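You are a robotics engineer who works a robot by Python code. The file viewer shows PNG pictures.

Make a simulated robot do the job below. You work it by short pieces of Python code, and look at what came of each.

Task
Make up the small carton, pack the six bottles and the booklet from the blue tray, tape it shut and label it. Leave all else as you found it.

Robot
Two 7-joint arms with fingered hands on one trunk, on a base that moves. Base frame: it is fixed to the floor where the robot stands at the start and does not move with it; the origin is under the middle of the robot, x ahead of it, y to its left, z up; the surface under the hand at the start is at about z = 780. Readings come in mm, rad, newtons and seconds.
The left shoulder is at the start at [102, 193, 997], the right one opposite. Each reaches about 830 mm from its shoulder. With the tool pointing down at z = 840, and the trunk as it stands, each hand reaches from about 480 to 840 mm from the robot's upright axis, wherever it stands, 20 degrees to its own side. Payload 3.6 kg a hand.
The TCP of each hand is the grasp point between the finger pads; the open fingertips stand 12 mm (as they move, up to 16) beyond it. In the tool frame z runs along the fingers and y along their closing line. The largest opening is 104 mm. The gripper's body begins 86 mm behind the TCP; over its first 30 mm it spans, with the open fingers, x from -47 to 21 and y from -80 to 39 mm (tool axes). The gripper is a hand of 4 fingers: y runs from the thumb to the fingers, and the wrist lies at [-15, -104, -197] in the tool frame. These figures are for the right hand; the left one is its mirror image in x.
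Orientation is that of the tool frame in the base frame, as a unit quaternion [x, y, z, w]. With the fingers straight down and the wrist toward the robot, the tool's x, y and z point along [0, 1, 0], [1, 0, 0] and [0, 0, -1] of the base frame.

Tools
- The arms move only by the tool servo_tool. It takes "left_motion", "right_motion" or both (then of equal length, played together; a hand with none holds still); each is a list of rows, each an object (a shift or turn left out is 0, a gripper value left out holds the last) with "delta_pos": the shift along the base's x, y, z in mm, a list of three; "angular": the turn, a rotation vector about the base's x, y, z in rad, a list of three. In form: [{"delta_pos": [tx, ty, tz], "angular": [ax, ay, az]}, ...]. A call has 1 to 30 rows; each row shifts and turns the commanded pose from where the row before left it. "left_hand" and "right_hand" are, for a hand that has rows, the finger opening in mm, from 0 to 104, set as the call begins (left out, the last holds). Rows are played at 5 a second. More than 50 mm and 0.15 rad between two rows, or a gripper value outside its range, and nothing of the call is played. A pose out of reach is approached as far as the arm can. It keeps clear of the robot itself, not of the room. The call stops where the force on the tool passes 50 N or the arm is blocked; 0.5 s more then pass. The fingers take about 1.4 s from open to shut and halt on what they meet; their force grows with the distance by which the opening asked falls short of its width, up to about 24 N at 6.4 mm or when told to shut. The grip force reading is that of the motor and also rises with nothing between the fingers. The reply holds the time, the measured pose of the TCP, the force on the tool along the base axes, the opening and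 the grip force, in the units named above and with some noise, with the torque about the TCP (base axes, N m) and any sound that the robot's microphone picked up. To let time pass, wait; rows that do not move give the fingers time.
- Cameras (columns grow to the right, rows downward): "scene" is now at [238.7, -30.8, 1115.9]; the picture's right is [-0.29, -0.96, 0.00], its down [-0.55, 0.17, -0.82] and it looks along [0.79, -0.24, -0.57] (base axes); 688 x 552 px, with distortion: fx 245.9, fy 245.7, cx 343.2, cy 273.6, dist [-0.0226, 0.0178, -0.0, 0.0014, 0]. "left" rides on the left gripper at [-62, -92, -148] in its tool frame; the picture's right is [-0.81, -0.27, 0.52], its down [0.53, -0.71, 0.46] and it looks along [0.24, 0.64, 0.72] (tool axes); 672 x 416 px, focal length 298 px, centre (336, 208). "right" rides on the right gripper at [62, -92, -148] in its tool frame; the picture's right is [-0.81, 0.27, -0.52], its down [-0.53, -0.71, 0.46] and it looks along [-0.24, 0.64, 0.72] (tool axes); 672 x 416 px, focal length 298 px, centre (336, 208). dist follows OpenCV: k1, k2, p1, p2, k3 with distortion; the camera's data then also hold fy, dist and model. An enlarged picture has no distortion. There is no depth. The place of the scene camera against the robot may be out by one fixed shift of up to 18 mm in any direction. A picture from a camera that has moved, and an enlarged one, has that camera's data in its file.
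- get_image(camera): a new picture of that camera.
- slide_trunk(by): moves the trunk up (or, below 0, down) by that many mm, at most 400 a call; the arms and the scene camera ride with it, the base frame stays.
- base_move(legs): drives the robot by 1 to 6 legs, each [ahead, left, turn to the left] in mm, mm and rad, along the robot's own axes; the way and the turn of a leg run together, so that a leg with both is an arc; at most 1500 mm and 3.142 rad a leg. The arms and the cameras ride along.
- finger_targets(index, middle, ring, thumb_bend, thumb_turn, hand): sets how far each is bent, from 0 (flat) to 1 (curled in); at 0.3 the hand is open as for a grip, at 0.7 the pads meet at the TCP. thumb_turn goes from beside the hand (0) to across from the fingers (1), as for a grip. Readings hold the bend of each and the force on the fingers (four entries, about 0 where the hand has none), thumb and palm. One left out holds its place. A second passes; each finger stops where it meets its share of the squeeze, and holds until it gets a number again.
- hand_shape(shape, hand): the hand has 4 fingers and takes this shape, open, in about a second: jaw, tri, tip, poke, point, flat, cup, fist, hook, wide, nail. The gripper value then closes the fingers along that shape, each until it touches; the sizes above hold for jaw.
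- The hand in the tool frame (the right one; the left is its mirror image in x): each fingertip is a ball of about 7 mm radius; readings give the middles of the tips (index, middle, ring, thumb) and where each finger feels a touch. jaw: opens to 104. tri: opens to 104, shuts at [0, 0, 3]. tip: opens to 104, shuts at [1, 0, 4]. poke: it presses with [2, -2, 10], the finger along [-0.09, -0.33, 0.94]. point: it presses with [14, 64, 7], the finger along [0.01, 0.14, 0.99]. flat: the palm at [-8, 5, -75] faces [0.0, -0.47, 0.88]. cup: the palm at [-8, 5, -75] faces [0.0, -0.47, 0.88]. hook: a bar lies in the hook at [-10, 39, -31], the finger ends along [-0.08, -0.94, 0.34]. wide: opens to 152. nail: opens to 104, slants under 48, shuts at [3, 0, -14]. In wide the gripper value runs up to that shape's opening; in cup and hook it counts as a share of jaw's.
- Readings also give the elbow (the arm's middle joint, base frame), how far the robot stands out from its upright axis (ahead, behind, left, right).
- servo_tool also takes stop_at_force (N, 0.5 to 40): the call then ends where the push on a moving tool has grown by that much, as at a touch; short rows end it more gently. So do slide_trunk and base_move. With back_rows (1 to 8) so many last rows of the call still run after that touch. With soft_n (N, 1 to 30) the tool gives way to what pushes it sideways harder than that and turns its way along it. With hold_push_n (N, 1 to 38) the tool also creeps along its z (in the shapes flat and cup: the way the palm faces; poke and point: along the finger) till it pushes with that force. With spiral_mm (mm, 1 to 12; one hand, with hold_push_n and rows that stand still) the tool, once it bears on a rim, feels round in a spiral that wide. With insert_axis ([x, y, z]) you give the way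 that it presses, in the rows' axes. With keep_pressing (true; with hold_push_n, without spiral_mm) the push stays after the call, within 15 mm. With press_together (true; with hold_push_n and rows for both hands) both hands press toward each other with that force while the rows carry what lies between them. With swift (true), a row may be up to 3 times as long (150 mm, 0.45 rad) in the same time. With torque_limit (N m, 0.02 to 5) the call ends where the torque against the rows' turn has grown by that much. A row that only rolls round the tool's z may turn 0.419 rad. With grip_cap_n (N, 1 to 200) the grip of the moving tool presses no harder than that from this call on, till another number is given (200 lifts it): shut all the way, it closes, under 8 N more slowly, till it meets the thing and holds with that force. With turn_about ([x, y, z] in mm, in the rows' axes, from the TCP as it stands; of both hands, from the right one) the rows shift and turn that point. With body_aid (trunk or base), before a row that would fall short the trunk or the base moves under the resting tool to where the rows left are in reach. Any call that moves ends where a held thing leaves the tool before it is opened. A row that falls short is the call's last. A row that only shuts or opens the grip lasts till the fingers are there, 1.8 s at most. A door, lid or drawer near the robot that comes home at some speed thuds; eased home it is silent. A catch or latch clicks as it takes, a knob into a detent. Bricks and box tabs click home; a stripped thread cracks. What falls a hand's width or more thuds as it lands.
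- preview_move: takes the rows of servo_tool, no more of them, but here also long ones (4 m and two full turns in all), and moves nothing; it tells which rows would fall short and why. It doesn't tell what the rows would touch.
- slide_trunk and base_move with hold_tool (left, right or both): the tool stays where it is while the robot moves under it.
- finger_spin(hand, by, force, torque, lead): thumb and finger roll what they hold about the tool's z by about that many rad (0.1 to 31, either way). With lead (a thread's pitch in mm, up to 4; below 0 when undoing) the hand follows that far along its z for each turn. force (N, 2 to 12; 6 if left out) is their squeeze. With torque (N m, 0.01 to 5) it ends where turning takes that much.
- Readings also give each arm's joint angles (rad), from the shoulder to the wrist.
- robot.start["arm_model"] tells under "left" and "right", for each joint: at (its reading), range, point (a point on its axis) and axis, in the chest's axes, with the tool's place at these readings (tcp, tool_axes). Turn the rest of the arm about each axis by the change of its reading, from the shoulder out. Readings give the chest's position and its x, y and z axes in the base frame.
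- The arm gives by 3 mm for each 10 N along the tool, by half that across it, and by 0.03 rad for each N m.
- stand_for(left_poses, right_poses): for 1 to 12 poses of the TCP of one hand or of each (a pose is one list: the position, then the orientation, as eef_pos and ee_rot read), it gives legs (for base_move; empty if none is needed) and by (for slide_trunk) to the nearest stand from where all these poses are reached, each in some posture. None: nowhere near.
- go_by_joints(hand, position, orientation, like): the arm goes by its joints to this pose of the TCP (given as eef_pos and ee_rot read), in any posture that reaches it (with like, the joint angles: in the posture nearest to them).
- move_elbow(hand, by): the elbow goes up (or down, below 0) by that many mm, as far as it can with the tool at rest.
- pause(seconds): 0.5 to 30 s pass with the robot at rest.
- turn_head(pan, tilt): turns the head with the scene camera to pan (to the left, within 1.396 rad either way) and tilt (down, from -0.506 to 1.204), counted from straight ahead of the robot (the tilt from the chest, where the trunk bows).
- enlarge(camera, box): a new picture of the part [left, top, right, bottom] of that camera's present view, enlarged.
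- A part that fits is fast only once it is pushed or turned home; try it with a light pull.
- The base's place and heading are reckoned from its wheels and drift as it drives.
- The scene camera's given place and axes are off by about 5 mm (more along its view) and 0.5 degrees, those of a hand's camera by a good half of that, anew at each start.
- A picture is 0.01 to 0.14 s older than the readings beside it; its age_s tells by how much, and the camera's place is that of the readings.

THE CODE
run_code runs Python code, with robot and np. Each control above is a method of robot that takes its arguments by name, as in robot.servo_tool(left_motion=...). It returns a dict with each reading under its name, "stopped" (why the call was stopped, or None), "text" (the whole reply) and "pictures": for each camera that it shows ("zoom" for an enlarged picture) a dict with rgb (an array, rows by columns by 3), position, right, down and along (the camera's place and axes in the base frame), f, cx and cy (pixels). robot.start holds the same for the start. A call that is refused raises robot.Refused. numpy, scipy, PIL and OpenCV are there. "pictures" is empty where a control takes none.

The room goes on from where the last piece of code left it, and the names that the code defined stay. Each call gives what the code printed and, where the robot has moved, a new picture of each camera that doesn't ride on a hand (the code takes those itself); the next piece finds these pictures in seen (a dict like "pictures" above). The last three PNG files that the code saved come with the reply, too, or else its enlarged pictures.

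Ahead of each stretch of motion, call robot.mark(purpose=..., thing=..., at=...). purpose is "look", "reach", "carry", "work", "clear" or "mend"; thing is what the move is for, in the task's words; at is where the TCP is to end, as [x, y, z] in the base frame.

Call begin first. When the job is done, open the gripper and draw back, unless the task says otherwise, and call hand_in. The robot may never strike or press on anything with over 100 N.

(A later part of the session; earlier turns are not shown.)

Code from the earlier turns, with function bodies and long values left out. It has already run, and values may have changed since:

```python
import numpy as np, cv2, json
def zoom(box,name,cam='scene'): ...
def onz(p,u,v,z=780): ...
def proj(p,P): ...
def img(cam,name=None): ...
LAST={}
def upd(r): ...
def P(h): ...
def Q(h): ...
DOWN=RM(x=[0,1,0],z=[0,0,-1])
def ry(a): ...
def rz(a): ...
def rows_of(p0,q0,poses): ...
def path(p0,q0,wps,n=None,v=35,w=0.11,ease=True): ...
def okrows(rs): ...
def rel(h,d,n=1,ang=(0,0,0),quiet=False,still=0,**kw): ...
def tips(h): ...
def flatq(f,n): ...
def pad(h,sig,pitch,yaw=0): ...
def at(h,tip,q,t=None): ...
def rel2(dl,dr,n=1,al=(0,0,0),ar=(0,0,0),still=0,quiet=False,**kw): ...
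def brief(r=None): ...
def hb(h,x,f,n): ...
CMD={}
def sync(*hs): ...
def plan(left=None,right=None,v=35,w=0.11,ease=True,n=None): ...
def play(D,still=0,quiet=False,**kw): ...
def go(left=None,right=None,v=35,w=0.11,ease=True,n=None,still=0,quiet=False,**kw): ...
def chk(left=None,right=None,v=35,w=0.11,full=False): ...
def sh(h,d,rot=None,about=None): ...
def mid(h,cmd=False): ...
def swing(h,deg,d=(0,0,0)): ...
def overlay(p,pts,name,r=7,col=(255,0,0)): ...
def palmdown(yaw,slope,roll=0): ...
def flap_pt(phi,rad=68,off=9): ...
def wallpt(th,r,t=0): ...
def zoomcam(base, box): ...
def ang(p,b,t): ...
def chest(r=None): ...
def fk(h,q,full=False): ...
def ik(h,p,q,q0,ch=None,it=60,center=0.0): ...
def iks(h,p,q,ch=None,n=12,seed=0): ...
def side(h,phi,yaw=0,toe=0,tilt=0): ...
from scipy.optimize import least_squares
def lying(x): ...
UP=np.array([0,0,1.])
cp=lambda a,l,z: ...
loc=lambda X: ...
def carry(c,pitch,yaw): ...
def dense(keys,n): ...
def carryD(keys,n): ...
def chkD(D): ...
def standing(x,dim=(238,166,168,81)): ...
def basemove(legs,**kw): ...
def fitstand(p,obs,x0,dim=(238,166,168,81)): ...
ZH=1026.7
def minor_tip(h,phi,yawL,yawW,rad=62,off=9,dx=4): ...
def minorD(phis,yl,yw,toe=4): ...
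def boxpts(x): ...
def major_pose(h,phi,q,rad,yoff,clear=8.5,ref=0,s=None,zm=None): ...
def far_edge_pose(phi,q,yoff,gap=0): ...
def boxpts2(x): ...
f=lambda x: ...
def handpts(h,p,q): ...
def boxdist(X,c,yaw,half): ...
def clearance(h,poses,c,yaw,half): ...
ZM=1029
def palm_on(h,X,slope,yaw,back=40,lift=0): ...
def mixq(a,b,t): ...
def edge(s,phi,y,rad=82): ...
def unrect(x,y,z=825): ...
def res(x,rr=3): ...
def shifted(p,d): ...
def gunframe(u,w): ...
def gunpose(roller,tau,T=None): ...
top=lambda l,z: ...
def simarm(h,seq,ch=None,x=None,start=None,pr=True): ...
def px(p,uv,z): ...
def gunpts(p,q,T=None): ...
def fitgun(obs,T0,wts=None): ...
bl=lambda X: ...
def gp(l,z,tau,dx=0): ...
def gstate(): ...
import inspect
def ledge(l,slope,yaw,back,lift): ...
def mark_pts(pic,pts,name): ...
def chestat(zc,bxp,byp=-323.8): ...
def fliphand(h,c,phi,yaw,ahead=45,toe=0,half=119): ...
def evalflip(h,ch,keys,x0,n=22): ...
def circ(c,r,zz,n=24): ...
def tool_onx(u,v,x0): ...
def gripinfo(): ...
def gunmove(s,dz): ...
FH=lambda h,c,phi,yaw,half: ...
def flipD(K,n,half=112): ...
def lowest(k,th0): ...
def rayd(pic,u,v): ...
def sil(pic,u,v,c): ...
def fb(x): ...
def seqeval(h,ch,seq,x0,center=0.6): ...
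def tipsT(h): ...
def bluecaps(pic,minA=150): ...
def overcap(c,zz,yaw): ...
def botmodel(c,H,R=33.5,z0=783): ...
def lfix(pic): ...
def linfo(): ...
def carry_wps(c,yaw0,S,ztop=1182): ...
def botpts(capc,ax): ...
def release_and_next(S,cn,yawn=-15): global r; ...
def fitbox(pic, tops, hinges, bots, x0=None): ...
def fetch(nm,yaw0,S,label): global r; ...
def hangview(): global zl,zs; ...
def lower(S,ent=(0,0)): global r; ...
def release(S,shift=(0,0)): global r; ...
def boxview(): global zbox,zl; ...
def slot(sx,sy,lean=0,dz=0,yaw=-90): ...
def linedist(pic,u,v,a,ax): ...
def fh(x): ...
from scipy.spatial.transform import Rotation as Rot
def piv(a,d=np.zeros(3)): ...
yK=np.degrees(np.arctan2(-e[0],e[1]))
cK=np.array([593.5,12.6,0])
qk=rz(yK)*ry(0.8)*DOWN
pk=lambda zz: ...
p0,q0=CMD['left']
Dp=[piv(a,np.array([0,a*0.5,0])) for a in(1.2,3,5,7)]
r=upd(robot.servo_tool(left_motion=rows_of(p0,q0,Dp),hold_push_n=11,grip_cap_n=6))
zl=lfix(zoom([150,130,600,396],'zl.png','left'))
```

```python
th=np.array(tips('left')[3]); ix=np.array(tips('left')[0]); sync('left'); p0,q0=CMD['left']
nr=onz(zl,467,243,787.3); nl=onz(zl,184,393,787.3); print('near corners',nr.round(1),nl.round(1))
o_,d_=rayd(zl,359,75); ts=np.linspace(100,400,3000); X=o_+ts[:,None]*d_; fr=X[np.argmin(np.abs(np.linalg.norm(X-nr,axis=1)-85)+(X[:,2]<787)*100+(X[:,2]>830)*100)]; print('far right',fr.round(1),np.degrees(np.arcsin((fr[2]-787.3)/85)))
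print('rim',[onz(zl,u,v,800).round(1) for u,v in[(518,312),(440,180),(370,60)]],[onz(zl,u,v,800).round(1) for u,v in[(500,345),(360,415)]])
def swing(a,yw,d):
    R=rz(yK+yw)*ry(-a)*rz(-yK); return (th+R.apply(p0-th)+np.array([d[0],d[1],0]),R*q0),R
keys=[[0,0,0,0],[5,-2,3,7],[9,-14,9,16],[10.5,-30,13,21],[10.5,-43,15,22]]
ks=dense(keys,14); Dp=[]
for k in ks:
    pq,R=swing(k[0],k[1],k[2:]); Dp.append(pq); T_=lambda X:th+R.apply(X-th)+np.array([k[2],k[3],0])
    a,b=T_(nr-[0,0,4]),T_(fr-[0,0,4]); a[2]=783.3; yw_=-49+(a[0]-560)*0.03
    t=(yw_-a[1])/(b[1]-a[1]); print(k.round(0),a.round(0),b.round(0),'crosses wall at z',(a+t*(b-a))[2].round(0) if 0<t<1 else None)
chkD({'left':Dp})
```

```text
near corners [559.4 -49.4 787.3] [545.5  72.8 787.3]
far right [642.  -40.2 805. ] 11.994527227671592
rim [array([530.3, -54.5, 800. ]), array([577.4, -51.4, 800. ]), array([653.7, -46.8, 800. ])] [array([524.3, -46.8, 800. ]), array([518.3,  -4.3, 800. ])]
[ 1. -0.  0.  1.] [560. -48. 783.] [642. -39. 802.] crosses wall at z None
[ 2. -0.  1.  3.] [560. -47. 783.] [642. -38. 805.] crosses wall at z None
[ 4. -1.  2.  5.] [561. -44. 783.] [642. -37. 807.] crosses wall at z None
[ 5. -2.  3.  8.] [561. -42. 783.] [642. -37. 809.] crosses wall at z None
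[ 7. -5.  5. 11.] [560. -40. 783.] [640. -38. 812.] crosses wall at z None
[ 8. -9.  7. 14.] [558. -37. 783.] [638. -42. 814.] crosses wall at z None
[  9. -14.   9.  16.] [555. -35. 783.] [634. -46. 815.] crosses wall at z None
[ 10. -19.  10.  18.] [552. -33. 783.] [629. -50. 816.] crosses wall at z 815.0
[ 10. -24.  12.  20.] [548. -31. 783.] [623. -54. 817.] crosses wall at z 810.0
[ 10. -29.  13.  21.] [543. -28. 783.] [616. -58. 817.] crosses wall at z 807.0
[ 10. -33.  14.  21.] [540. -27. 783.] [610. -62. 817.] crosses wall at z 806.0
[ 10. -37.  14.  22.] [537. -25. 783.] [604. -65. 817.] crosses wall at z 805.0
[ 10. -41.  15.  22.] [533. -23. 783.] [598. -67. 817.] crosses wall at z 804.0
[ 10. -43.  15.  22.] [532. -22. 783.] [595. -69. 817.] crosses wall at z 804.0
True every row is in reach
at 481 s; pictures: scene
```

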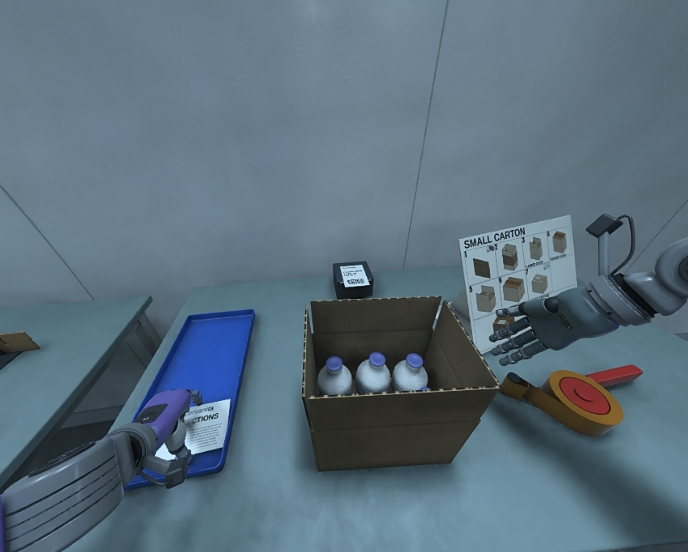

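```python
keys=[[0,0,0,0],[5,-2,3,7],[9.5,-14,9,16],[12,-30,13,20],[12,-43,15,20]]
Dp=[swing(k[0],k[1],k[2:])[0] for k in dense(keys,14)]
robot.mark(purpose="carry",thing="booklet, one corner onto the tray's rim",at=[float(a) for a in Dp[-1][0]])
r=upd(robot.servo_tool(left_motion=rows_of(p0,q0,Dp),hold_push_n=9,grip_cap_n=6)); sync('left'); print(r['stopped'])
print(np.round(tips('left'),1)[[0,3]]); linfo()
zl=lfix(zoom([150,110,620,416],'zl.png','left')); zb=zoom([110,370,260,490],'zb.png','scene')
```

```text
stopped in row 12 (left hand): the held thing left the tool; the commanded pose is now the measured one
[[623.6   3.2 819.8]
 [567.3  27.6 796. ]]
P [596.2  15.6 812.2] F [-0.4, 0.8, 0.0] T [0.0, 0.01, -0.03] ff [0.0, 0.0, 0.0, 0.0, 0.2, 0.1] gap 54.2 
 tips [[-1.0, 31.0, 4.0], [9.0, -2.0, -58.0], [26.0, -3.0, -65.0], [-0.0, -35.0, 4.0]] touch None
at 484 s; pictures: scene, zl.png, zb.png
```

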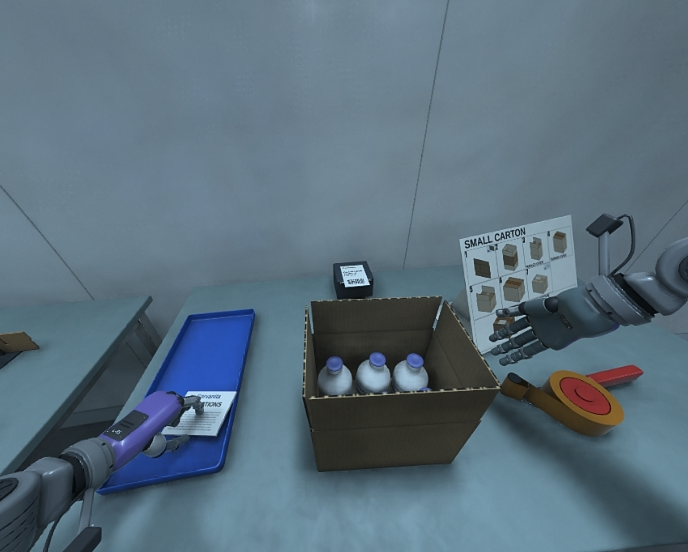

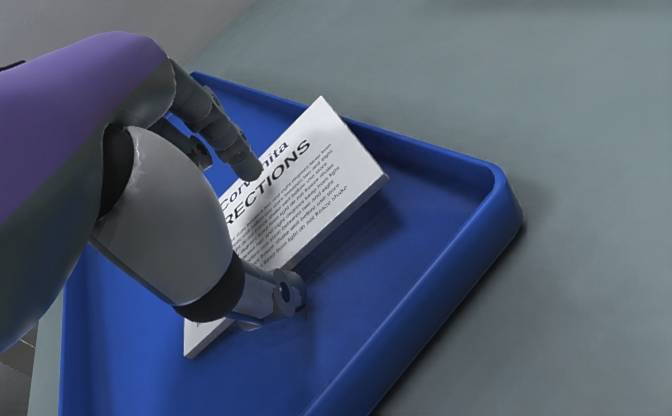

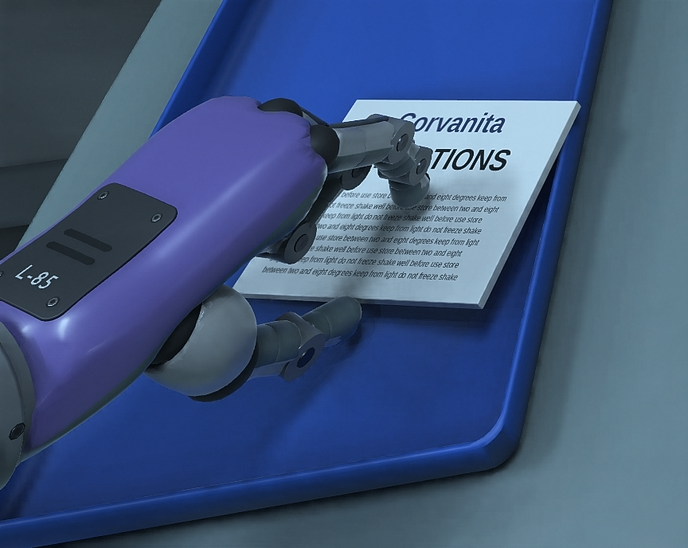

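```python
KC={'FL':[42.5,60],'FR':[42.5,-60],'NR':[-42.5,-60],'NL':[-42.5,60]}
def fitbk(obs,x0):
    def pose(x): return x[:3],Rot.from_euler('ZYX',x[3:6],degrees=True)
    def f(x):
        c,R=pose(x); out=[]
        for pic,k,uv,wt in obs:
            X=c+R.apply(KC[k]+[0]); d=(X-pic['position'])@pic['along']; sh_=np.array([x[6],x[7],0]) if wt<1 else 0
            out+=list((proj(pic,X+sh_)-np.array(uv))*d/pic['f'])
        zs_=[(c+R.apply(v+[0]))[2] for v in KC.values()]
        return np.r_[out,(min(zs_)-787.6)*2,x[6]*0.2,x[7]*0.2]
    s=least_squares(f,list(x0)+[0,0]); c,R=pose(s.x); print(s.x.round(1),s.fun.round(1)); print({k:(c+R.apply(v+[0])).round(1).tolist() for k,v in KC.items()}); return c,R
cB_,RB=fitbk([(zb,'FL',(356,100),0.9),(zb,'FR',(580,101),0.9),(zb,'NR',(480,305),0.9),(zb,'NL',(234,290),0.9),(zl,'FR',(321,96),1),(zl,'NR',(384,173),1),(zl,'NL',(184,354),1)],[620,10,795,-10,0,-8])
print('edge mids',(cB_+RB.apply([42.5,0,0])).round(1),(cB_+RB.apply([-42.5,0,0])).round(1))
print('rim',[onz(zl,u,v,800).round(1) for u,v in[(495,167),(400,135),(250,88)]],[onz(zb,u,v,800).round(1) for u,v in[(505,415),(560,190),(600,30)]])
z1=zoom([340,160,460,270],'z1.png','left')
```

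```text
[619.1  15.4 797.6 -12.8   0.1  -9.2   5.6  -1.3] [ 1.5 -1.2  0.1  1.5 -0.2  0.4 -1.4 -0.6 -2.1  2.2  0.4 -2.3  2.2  0.7  0.5  1.1 -0.3]
{'FL': [673.6, 63.8, 787.8], 'FR': [647.4, -51.7, 807.1], 'NR': [564.6, -32.9, 807.3], 'NL': [590.7, 82.6, 788.1]}
edge mids [660.5   6.  797.5] [577.6  24.9 797.7]
rim [array([533.3, -54.6, 800. ]), array([580.9, -53.1, 800. ]), array([760.6, -44.3, 800. ])] [array([533.7, -53.1, 800. ]), array([617.7, -51.4, 800. ]), array([696.1, -50.3, 800. ])]
at 486 s; pictures: z1.png
```

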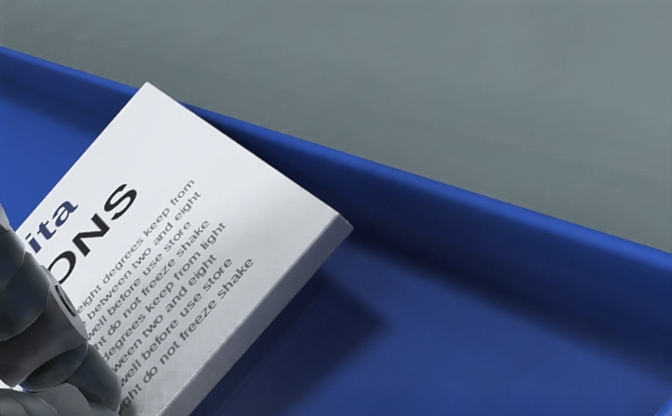

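```python
qb=RB*DOWN
cg=cB_+RB.apply([1.5,-3,0])
gk=lambda up:(cg+RB.apply([0,0,up-4.0])-qb.apply([0,0,4.3]),qb)
robot.mark(purpose="reach",thing="booklet, by its raised edges",at=[float(a) for a in gk(0)[0]])
sync('left')
WL=[(CMD['left'][0]+[0,0,14],CMD['left'][1]),gk(26)]
r=go(left=WL,v=15,w=0.1,left_hand=104,grip_cap_n=200,quiet=True)
r=upd(robot.hand_shape(shape='tri',hand='left'))
zl=lfix(zoom([150,130,600,396],'zl.png','left'))
mark_pts(zl,[cB_+RB.apply(v+[0]) for v in KC.values()],'zl.png'); print(tipsT('left').round(1))
```

```text
[[ -7.7  56.2   3.5]
 [  9.   54.8   4.1]
 [ 25.   -7.  -55. ]
 [  0.3 -59.6   1.3]]
at 489 s; pictures: scene, zl.png
```

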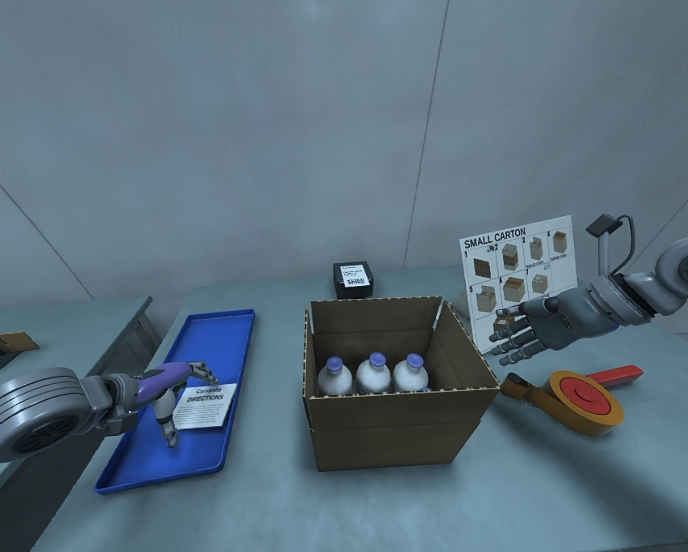

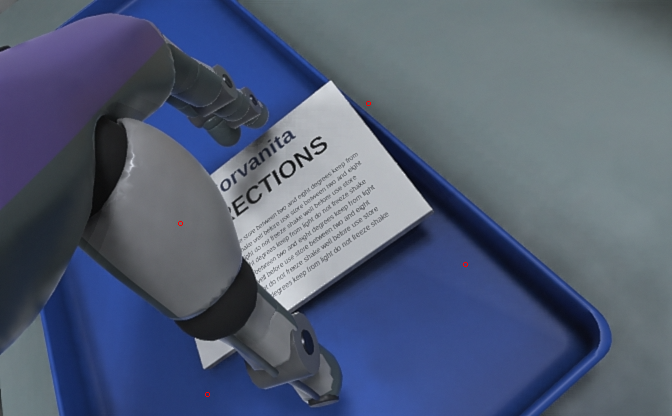

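```python
zb=zoom([130,360,260,465],'zb.png','scene'); z1=zoom([320,150,480,290],'z1.png','left')
```

```text
at 491 s; pictures: zb.png, z1.png
```

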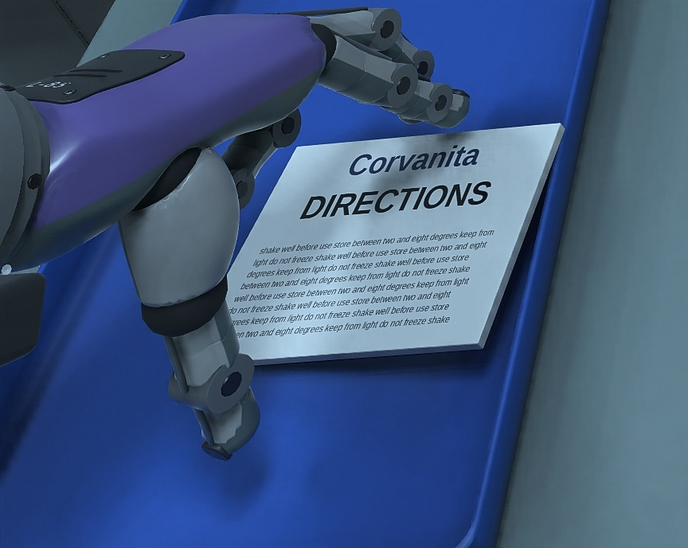

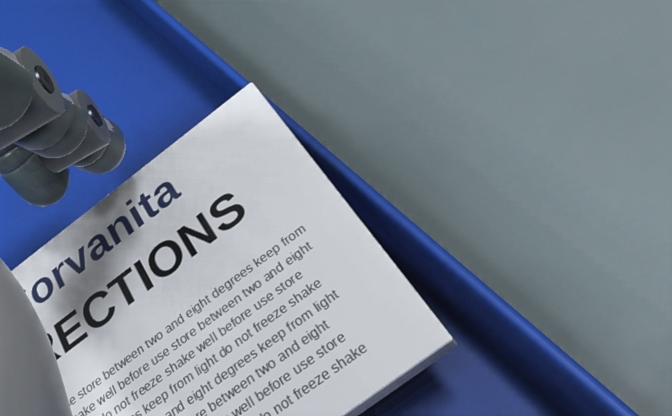

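```python
cB_,RB=fitbk([(zb,'FL',(298,146),0.9),(zb,'FR',(561,123),0.9),(zb,'NR',(479,344),0.9),(zl,'FR',(331,81),1),(zl,'NR',(431,209),1),(zl,'NL',(204,366),1)],[645,15,797,-8,0,-9])
print('edge mids',(cB_+RB.apply([42.5,0,0])).round(1),(cB_+RB.apply([-42.5,0,0])).round(1))
print(np.round(tips('left'),1),[proj(zb,np.array(t)).round(0) for t in tips('left')],[proj(zl,np.array(t)).round(0) for t in tips('left')])
```

```text
[637.4  16.5 797.7  -6.   -1.4  -8.8   0.7  -1. ] [-0.2 -0.   0.2  0.3 -0.1 -0.2  0.1 -0.3 -0.1  0.  -0.1  0.1 -0.1  0.1 -0.2]
{'FL': [686.1, 71.0, 789.6], 'FR': [673.2, -46.9, 807.9], 'NR': [588.7, -37.9, 805.9], 'NL': [601.6, 80.0, 787.6]}
edge mids [679.6  12.1 798.7] [595.1  21.  796.7]
[[675.2  -2.7 821.8]
 [677.5  13.5 818.5]
 [623.1  52.3 874.2]
 [564.3  31.4 822.7]] [array([442., 112.]), array([405., 115.]), array([186., 178.]), array([227., 422.])] [array([250., 114.]), array([225., 134.]), array([115., 218.]), array([310., 370.])]
at 491 s; pictures: none, as the robot has not moved
```

```python
qb=RB*DOWN; cg=cB_+RB.apply([2,-3,0])
robot.mark(purpose="reach",thing="booklet, by its raised edges",at=[float(a) for a in gk(0)[0]])
r=go(left=[gk(22),gk(10),gk(0)],v=8,w=0.06,quiet=True); print(np.round(tips('left'),1)[[0,1,3]],LAST['left_finger forces'])
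r=go(left=[gk(0)],n=1,still=6,left_hand=0,grip_cap_n=6,quiet=True)
print(np.round(tips('left'),1)[[0,1,3]]); linfo()
zl=lfix(zoom([150,130,600,396],'zl.png','left')); z2=zoom([305,300,425,375],'z2.png','left'); z1=zoom([270,185,390,260],'z1.png','left')
```

```text
[[696.4  -0.4 799.1]
 [700.7  15.2 795.2]
 [581.3  20.7 795.7]] [0.1, 0.0, 0.1, 0.0, 0.0, 0.2]
[[690.8  -1.8 796.3]
 [690.8  16.3 794. ]
 [594.7  18.6 794. ]]
P [640.3  13.8 798.3] F [0.5, -0.5, 0.6] T [0.02, -0.01, 0.01] ff [0.6, 5.2, 0.0, 0.1, 5.6, 0.0] gap 81.4 
 tips [[-9.0, 52.0, 5.0], [9.0, 50.0, 4.0], [25.0, -6.0, -64.0], [0.0, -46.0, 3.0]] touch [[-9.3, 44.2, -0.9], [8.9, 44.7, 2.9], None, [-0.1, -40.0, 2.0]]
at 495 s; pictures: scene, zl.png, z2.png, z1.png
```

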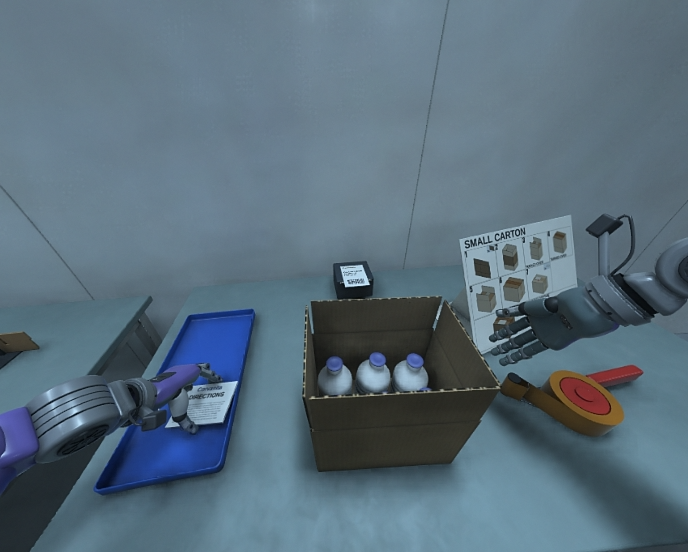

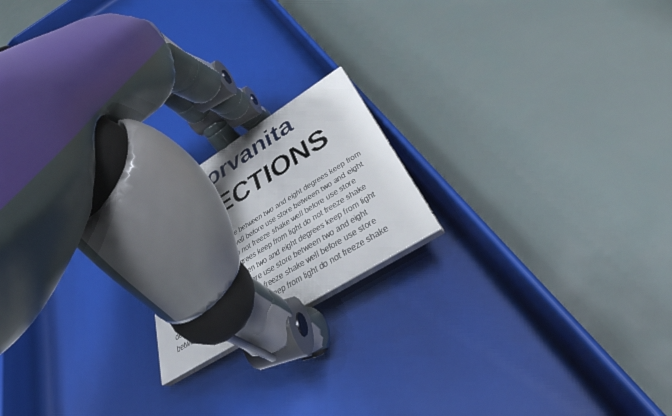

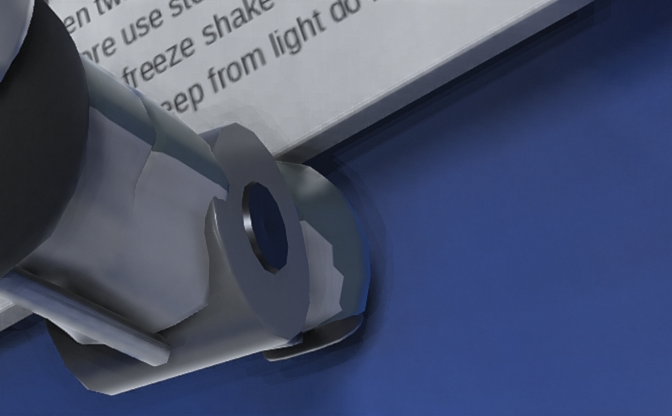

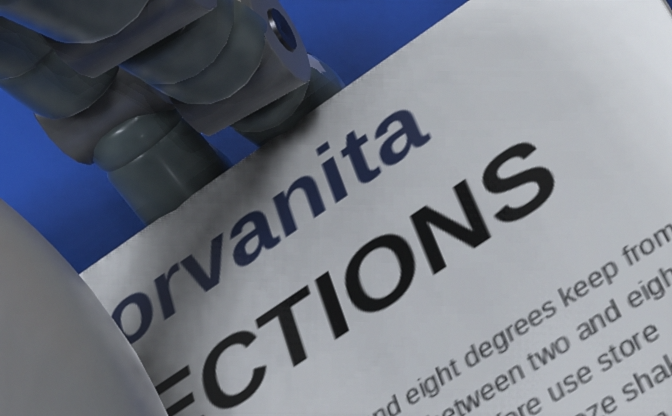

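```python
robot.mark(purpose="carry",thing="booklet into the carton",at=[582,-367,929])
r=go(left=[(CMD['left'][0]+[0,6,32],mixq(qb,rz(-10)*DOWN,0.6))],n=4,quiet=True)
print(np.round(tips('left'),1)[[0,1,3]]); linfo()
zl=lfix(zoom([150,130,600,396],'zl.png','left')); zb=zoom([130,345,260,450],'zb.png','scene')
```

```text
[[689.    1.8 827.2]
 [689.8  20.  826.6]
 [593.7  25.7 827.7]]
P [639.2  18.9 831.1] F [0.1, -0.1, -0.7] T [-0.02, 0.0, 0.01] ff [0.5, 5.2, 0.0, 0.0, 5.6, 0.0] gap 81.4 
 tips [[-9.0, 52.0, 5.0], [9.0, 50.0, 4.0], [25.0, -5.0, -66.0], [0.0, -46.0, 3.0]] touch [[-8.8, 45.3, -0.8], [9.2, 44.7, 3.4], None, [-0.3, -40.1, 3.2]]
at 496 s; pictures: scene, zl.png, zb.png
```

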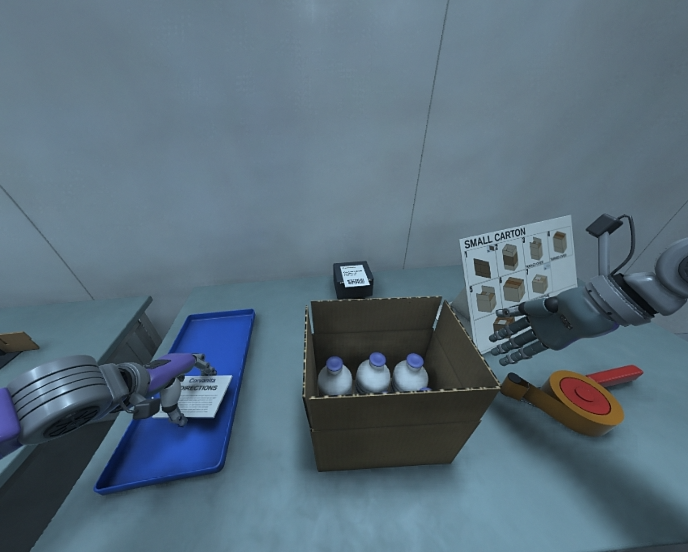

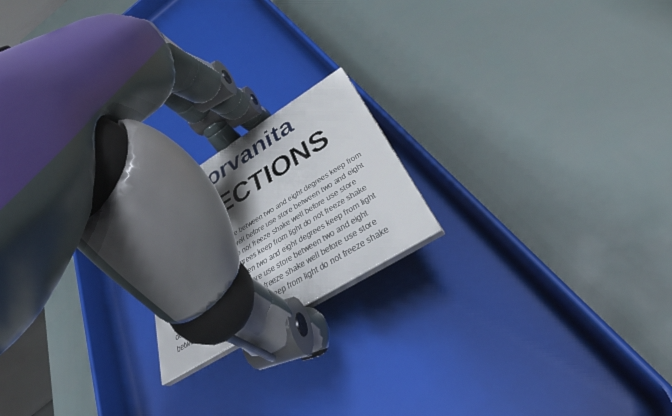

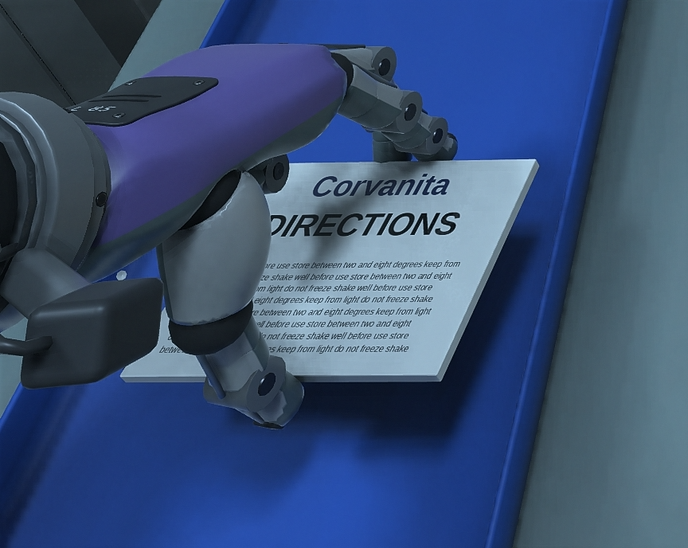

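```python
obs=[(zb,'FR',(535,160)),(zb,'NR',(438,376)),(zb,'NL',(120,375)),(zl,'FR',(343,68)),(zl,'NR',(444,229)),(zl,'NL',(163,384))]
def f(x):
    c,R=x[:3],Rot.from_euler('ZYX',x[3:6],degrees=True); out=[]
    for pic,k,uv in obs:
        X=c+R.apply(KC[k]+[0]); d=(X-pic['position'])@pic['along']; out+=list((proj(pic,X+(np.array([0.7,-1,0]) if pic is zb else 0))-np.array(uv))*d/pic['f'])
    return out
s=least_squares(f,[641,19,831,-8,0,-4]); print(s.x.round(1),s.fun.round(1))
cb,Rb=s.x[:3],Rot.from_euler('ZYX',s.x[3:6],degrees=True)
TB=(Rb.inv().apply(P('left')-cb),Rb.inv()*Q('left')); print(TB[0],np.degrees((TB[1]*DOWN.inv()).as_rotvec()))
bkpose=lambda c,yaw:(np.array(c,float)+rz(yaw).apply(TB[0]),rz(yaw)*TB[1])
WL=[bkpose([640,5,900],-14),bkpose([630,-70,1030],-38),bkpose([600,-200,1085],-72),bkpose([584,-350,1075],-91),bkpose([583,-367,1020],-92),bkpose([583,-368,950],-92)]
chk(left=WL,v=30,w=0.1)
r=go(left=WL,v=30,w=0.1,quiet=True); linfo()
zl=lfix(zoom([150,110,620,416],'zl.png','left')); zbox=zoom([290,260,510,490],'z1.png','scene')
```

```text
[642.4  23.6 830.5  -7.5   0.1  -3.2] [-0.1 -0.4  0.  -0.3 -0.9 -0.2  0.3  0.3  0.2  0.3  0.8 -0.4]
[-2.54 -5.06  0.32] [-0.54 -0.51 -1.25]
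24 rows: every row is in reach
P [ 577.7 -365.5  949.8] F [0.0, -0.3, -0.6] T [0.02, -0.05, -0.02] ff [0.6, 4.9, 0.0, 0.1, 5.4, 0.0] gap 81.3 
 tips [[-9.0, 52.0, 5.0], [9.0, 50.0, 4.0], [25.0, -5.0, -66.0], [0.0, -46.0, 3.0]] touch [[-8.4, 45.4, -1.2], [9.3, 45.1, 3.4], None, [0.1, -40.4, 1.9]]
at 501 s; pictures: scene, zl.png, z1.png
```

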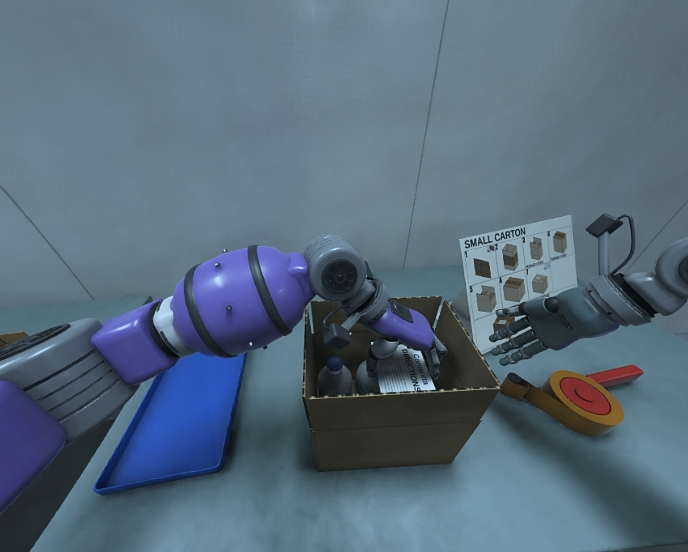

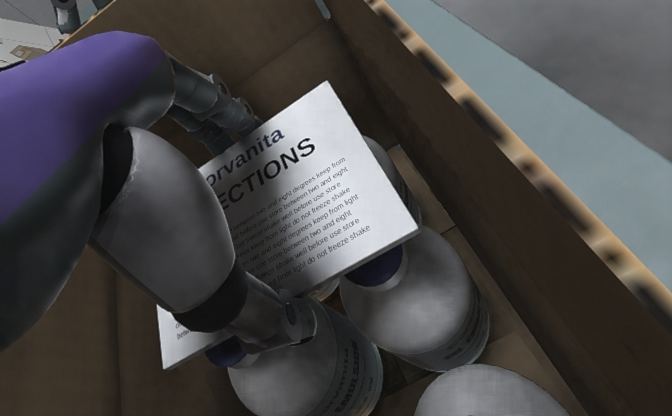

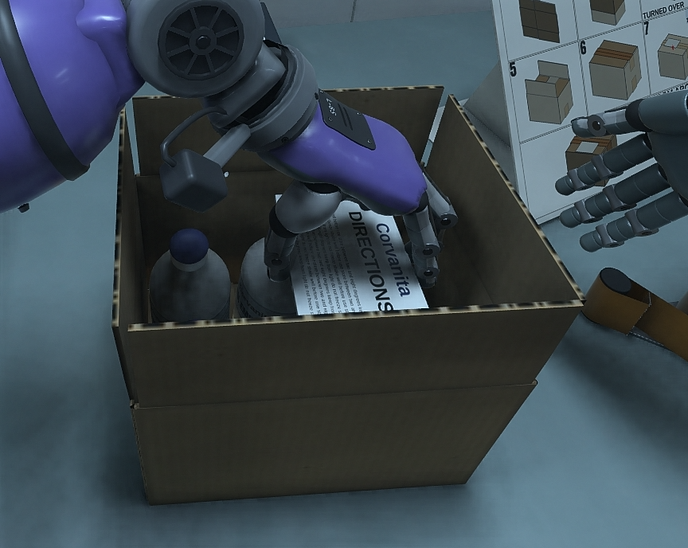

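```python
r=go(left=[bkpose([584,-368,929.3],-92)],n=5,still=1,quiet=True); linfo()
robot.mark(purpose="clear",thing="booklet in the carton",at=[580,-350,1075])
r=go(left=[CMD['left']],n=1,still=3,left_hand=98,grip_cap_n=200,quiet=True); print(LAST['left_finger forces'],LAST['left_finger_gap'])
p_,q_=CMD['left']
r=go(left=[(p_+[0,2,30],q_),(p_+[0,22,145],q_)],v=26,quiet=True)
zl=lfix(zoom([200,130,672,416],'zl.png','left')); zbox=zoom([290,280,510,490],'z1.png','scene')
```

```text
P [ 579.9 -365.3  930.5] F [0.2, 0.5, 1.2] T [-0.08, 0.01, 0.0] ff [0.4, 5.0, 0.0, 0.0, 5.8, 0.0] gap 81.3 
 tips [[-9.0, 52.0, 5.0], [9.0, 50.0, 3.0], [25.0, -5.0, -66.0], [0.0, -46.0, 3.0]] touch [[-9.2, 44.7, -1.2], [9.3, 45.3, 2.9], None, [0.1, -40.2, 3.2]]
[0.0, 0.1, 0.1, 0.1, 0.1, 0.0] 94.9
at 506 s; pictures: scene, zl.png, z1.png
```

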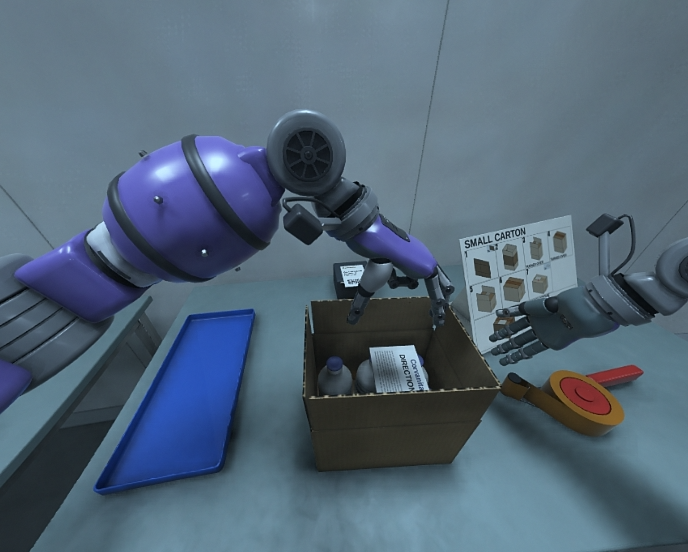

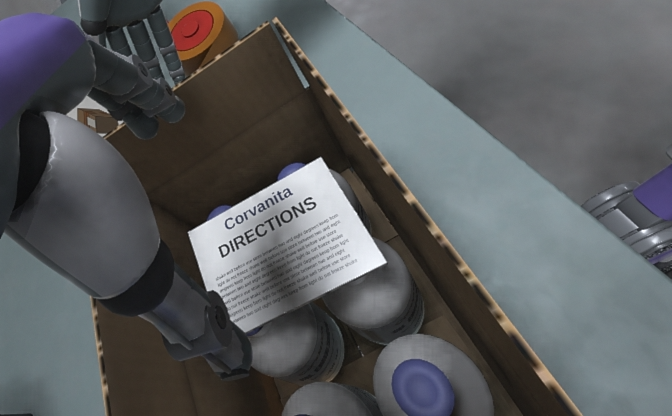

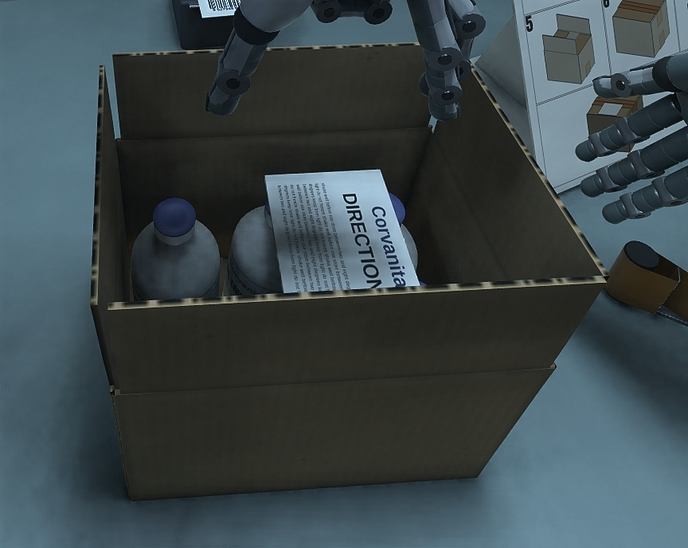

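```python
pr=img('right','r.png')
def bpt(x,a,b,zz):
    # x: cx,cy,yaw,skew,tilt ; a across (bx), b along (by), zz height above table
    e2=rz(x[2]).apply([0,1,0]); e1=rz(x[2]+x[3]).apply([1,0,0]); R=Rot.from_rotvec(np.radians(x[4])*e2)
    return np.array([x[0],x[1],780+83*abs(np.sin(np.radians(x[4])))])+R.apply(a*e1+b*e2+zz*UP)
def fitb(obs,x0,pr_=True):
    def f(x):
        out=[]
        for pic,abz,uv,sc in obs:
            X=bpt(x,*abz)+(x[5:8] if sc else 0); d=(X-pic['position'])@pic['along']; out+=list((proj(pic,X)-np.array(uv))*d/pic['f'])
        return np.r_[out,x[5:8]*0.5]
    s=least_squares(f,list(x0)+[0,0,0]); print(s.x.round(1)); 
    if pr_: print(s.fun[:-3].reshape(-1,2).round(1).tolist())
    return s.x
HM=164.5; HT=247
obs=[(zbox,(-81.4,115,HT),(108,306),1),(zbox,(-81.4,-115,HT),(602,280),1),(zbox,(81.4,115,HT),(113,54),1),(zbox,(-83,119,HM),(113,393),1),(zbox,(-83,-119,HM),(554,366),1),
(zbox,(79.7,115.7,HM),(118,140),1),(zbox,(79.7,-115.7,HM),(432,127),1),(zbox,(-83,118,0),(130,500),1),(zbox,(-83,-118,0),(477,477),1),
(zl,(-81.4,-115,HT),(279,18),0),(zl,(-79.7,-115.7,HM-3),(309,88),0)]
xb=fitb(obs,[587,-339,-3,3,-1.5])
mark_pts(pr,[bpt(xb,a,b,zz) for a in(-83,83) for b in(-119,119) for zz in(0,HM,HT)],'r.png')
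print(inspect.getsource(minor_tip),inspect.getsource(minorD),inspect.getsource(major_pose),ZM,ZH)
```

```text
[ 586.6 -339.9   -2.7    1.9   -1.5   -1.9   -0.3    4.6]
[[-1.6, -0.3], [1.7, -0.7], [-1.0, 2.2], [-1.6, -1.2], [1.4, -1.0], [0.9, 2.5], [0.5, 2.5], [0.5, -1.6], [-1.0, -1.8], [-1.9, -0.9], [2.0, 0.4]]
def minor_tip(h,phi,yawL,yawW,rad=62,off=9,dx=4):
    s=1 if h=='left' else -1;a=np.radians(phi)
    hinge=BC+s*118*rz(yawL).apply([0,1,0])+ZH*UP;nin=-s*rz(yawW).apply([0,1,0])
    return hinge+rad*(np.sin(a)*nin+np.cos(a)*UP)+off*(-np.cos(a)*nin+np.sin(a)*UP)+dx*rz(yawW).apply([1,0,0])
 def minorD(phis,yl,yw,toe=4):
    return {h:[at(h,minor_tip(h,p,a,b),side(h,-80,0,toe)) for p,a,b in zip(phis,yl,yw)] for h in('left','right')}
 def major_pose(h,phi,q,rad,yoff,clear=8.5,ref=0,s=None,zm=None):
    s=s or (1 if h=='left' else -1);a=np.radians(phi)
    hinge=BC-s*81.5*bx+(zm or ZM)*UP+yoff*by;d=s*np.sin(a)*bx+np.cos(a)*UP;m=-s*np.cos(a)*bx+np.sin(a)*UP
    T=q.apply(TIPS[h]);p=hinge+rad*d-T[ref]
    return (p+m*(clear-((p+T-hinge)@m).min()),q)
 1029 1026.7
at 506 s; pictures: r.png
```

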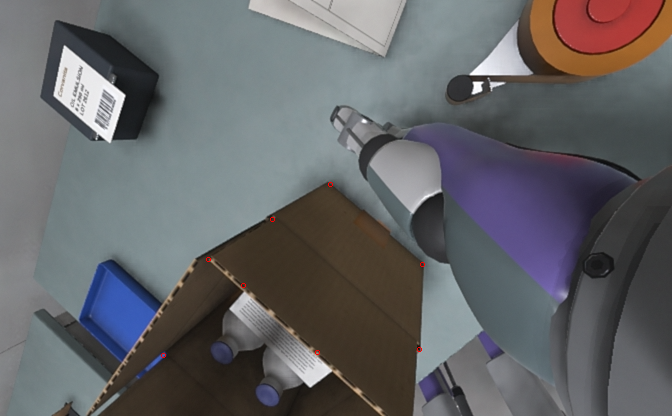

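```python
robot.mark(purpose="reach",thing="carton's short top flaps",at=[600,-190,990])
r=basemove([[-92,-70,0]]); r=upd(robot.hand_shape(shape='flat',hand='left')); sync()
print(P('left'),P('right'),LAST['chest position'])
zbox=zoom([235,255,425,440],'z1.png','scene')
mark_pts(zbox,[bpt(xb,a,b,zz)+xb[5:8] for a in(-83,83) for b in(-119,119) for zz in(0,HM,HT)],'z1.png')
```

```text
base [  56.1 -310.1   -0. ] None
[ 490.3 -411.6 1073.1] [ 506.2 -573.1 1008.9] [110.2, -309.2, 1193.3]
at 509 s; pictures: scene, z1.png
```

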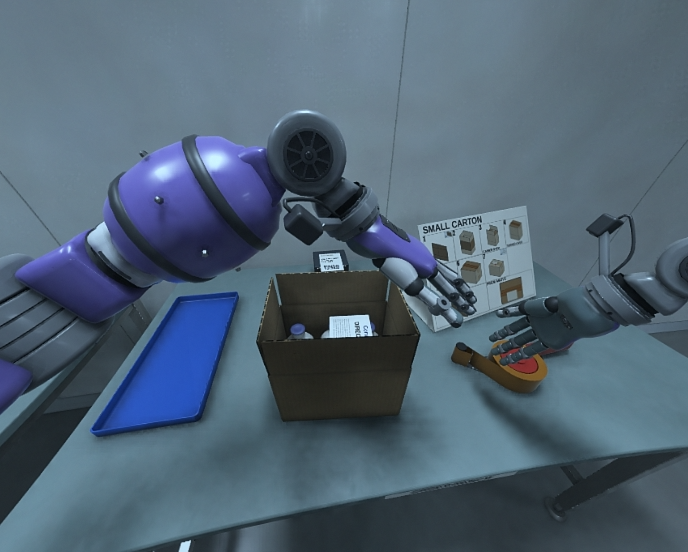

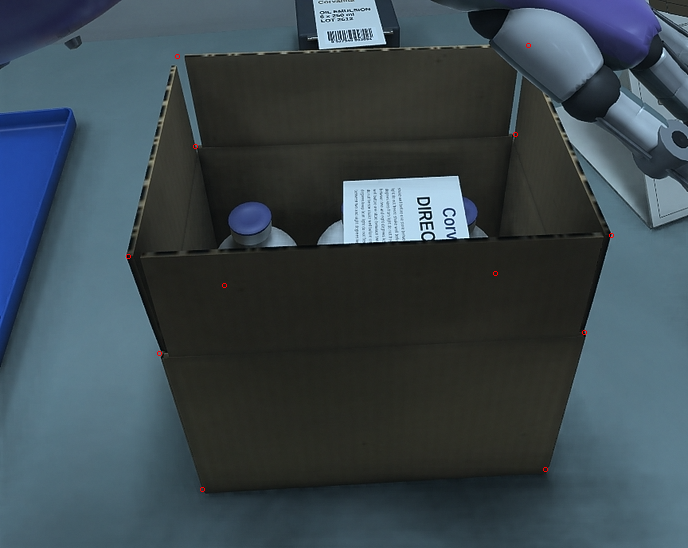

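```python
BY=xb[2]; by=rz(BY).apply([0,1,0]); bx=rz(BY).apply([1,0,0]); BC=bpt(xb,0,0,HM)*[1,1,0]; ZM=946.5; ZH=944.2
def flat_on(h,X,fdir,up,back,lift=0):
    # flat hand, palm down; fingers along fdir, raised by 'up' degrees; underside through X; tip 'back' beyond X
    a=np.radians(up); f=np.cos(a)*fdir+np.sin(a)*UP; n=np.sin(a)*fdir-np.cos(a)*UP
    return at(h,np.array(X)+back*f-(7+lift)*n,flatq(f,n))
def medge(h,phi,dx,rad=84):
    s=1 if h=='left' else -1; a=np.radians(phi)
    return BC+s*117.3*by+ZH*UP+dx*bx+rad*(-s*np.sin(a)*by+np.cos(a)*UP)
upof=lambda phi:np.interp(phi,[0,45,70,90,100],[30,20,8,0,-3])
def mpose(h,phi,lift=-4,back=24,dx=18):
    s=1 if h=='left' else -1
    return flat_on(h,medge(h,phi,dx),-s*by,upof(phi),back,lift)
Lpre=mpose('left',-4,22); Rpre=mpose('right',-2,22)
WLa=[(CMD['left'][0]+[60,120,5],mixq(CMD['left'][1],Lpre[1],0.25)),(Lpre[0]+[0,10,45],mixq(CMD['left'][1],Lpre[1],0.8)),Lpre]
WRa=[(CMD['right'][0]+[20,-10,15],mixq(CMD['right'][1],Rpre[1],0.45)),Rpre]
R_,n,DA=plan(left=WLa,right=WRa,v=35,w=0.13); print(n)
for h in('left','right'):
    print(h,clearance(h,DA[h],[584,-340,905],BY,[86,122,127]))
    simarm(h,DA[h][4::6]+[DA[h][-1],mpose(h,45),mpose(h,92)])
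print(clearance('right',DA['right'],[580,-730,812],0,[75,130,33]))
chkD(DA)
```

```text
23
left [73, 70, 67, 68, 71, 74, 78, 80, 83, 87, 90, 91, 89, 84, 77, 69, 63, 57, 52, 46, 38, 27, 21]
[ 523. -348. 1078.] [ 1.82  0.49 -1.04  1.71  1.79 -1.31 -0.45] 0.0 [ 412.    7. 1137.] 0.69 wrist [ 548. -219. 1258.]
[ 561. -267. 1075.] [ 1.66  0.67 -0.87  1.6   2.   -1.31 -0.8 ] 0.0 [ 375.   60. 1107.] 0.7 wrist [ 586. -101. 1222.]
[ 594. -182. 1029.] [ 1.38  0.69 -0.6   1.28  2.23 -1.45 -1.25] 0.0 [ 341.   70. 1049.] 0.55 wrist [ 620.   24. 1113.]
[ 597. -183.  965.] [ 1.19  0.5  -0.38  0.99  2.28 -1.61 -1.53] 0.0 [333.  23. 993.] 0.4 wrist [622.  38. 981.]
[ 597. -183.  965.] [ 1.18  0.49 -0.35  0.99  2.25 -1.62 -1.52] 0.0 [333.  21. 991.] 0.39 wrist [622.  38. 981.]
[ 594. -247.  923.] [ 1.15  0.43 -0.44  1.12  2.07 -1.46 -1.47] 0.0 [331.   1. 977.] 0.55 wrist [619. -32. 977.]
[ 594. -245.  878.] [ 1.21  0.49 -0.62  1.23  1.83 -1.36 -1.33] 0.0 [339.  15. 992.] 0.65 wrist [ 617.  -63. 1005.]
right [168, 168, 166, 164, 160, 156, 151, 146, 140, 134, 129, 123, 115, 106, 96, 86, 76, 66, 55, 44, 33, 24, 20]
[ 513. -581. 1021.] [ 0.31  1.12  0.36  2.05  1.64 -1.15  1.34] 0.0 [ 134. -787. 1054.] 0.46 wrist [ 404. -733. 1145.]
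[ 528. -583. 1024.] [ 0.44  0.84  0.36  1.86  1.85 -1.11  0.33] 0.0 [ 149. -740.  982.] 0.65 wrist [ 418. -768. 1084.]
[ 552. -552. 1004.] [ 0.74  0.59  0.24  1.51  2.03 -1.41 -0.61] 0.0 [ 224. -682.  947.] 0.6 wrist [ 491. -766. 1021.]
[ 582. -494.  965.] [ 1.06  0.5  -0.06  1.07  2.12 -1.7  -1.44] 0.0 [ 305. -650.  973.] 0.31 wrist [ 587. -716.  981.]
[ 582. -494.  965.] [ 1.06  0.51 -0.08  1.07  2.15 -1.69 -1.45] 0.0 [ 304. -653.  974.] 0.32 wrist [ 587. -716.  981.]
[ 585. -433.  923.] [ 1.03  0.48 -0.23  1.2   2.01 -1.52 -1.43] 0.0 [ 301. -641.  963.] 0.49 wrist [ 590. -650.  977.]
[ 585. -435.  878.] [ 1.1   0.58 -0.46  1.32  1.81 -1.4  -1.32] 0.0 [ 306. -663.  983.] 0.61 wrist [ 591. -618. 1005.]
[73, 79, 85, 92, 100, 108, 117, 127, 138, 149, 160, 171, 170, 157, 143, 131, 119, 109, 101, 93, 87, 81, 78]
True every row is in reach
at 509 s; pictures: scene
```

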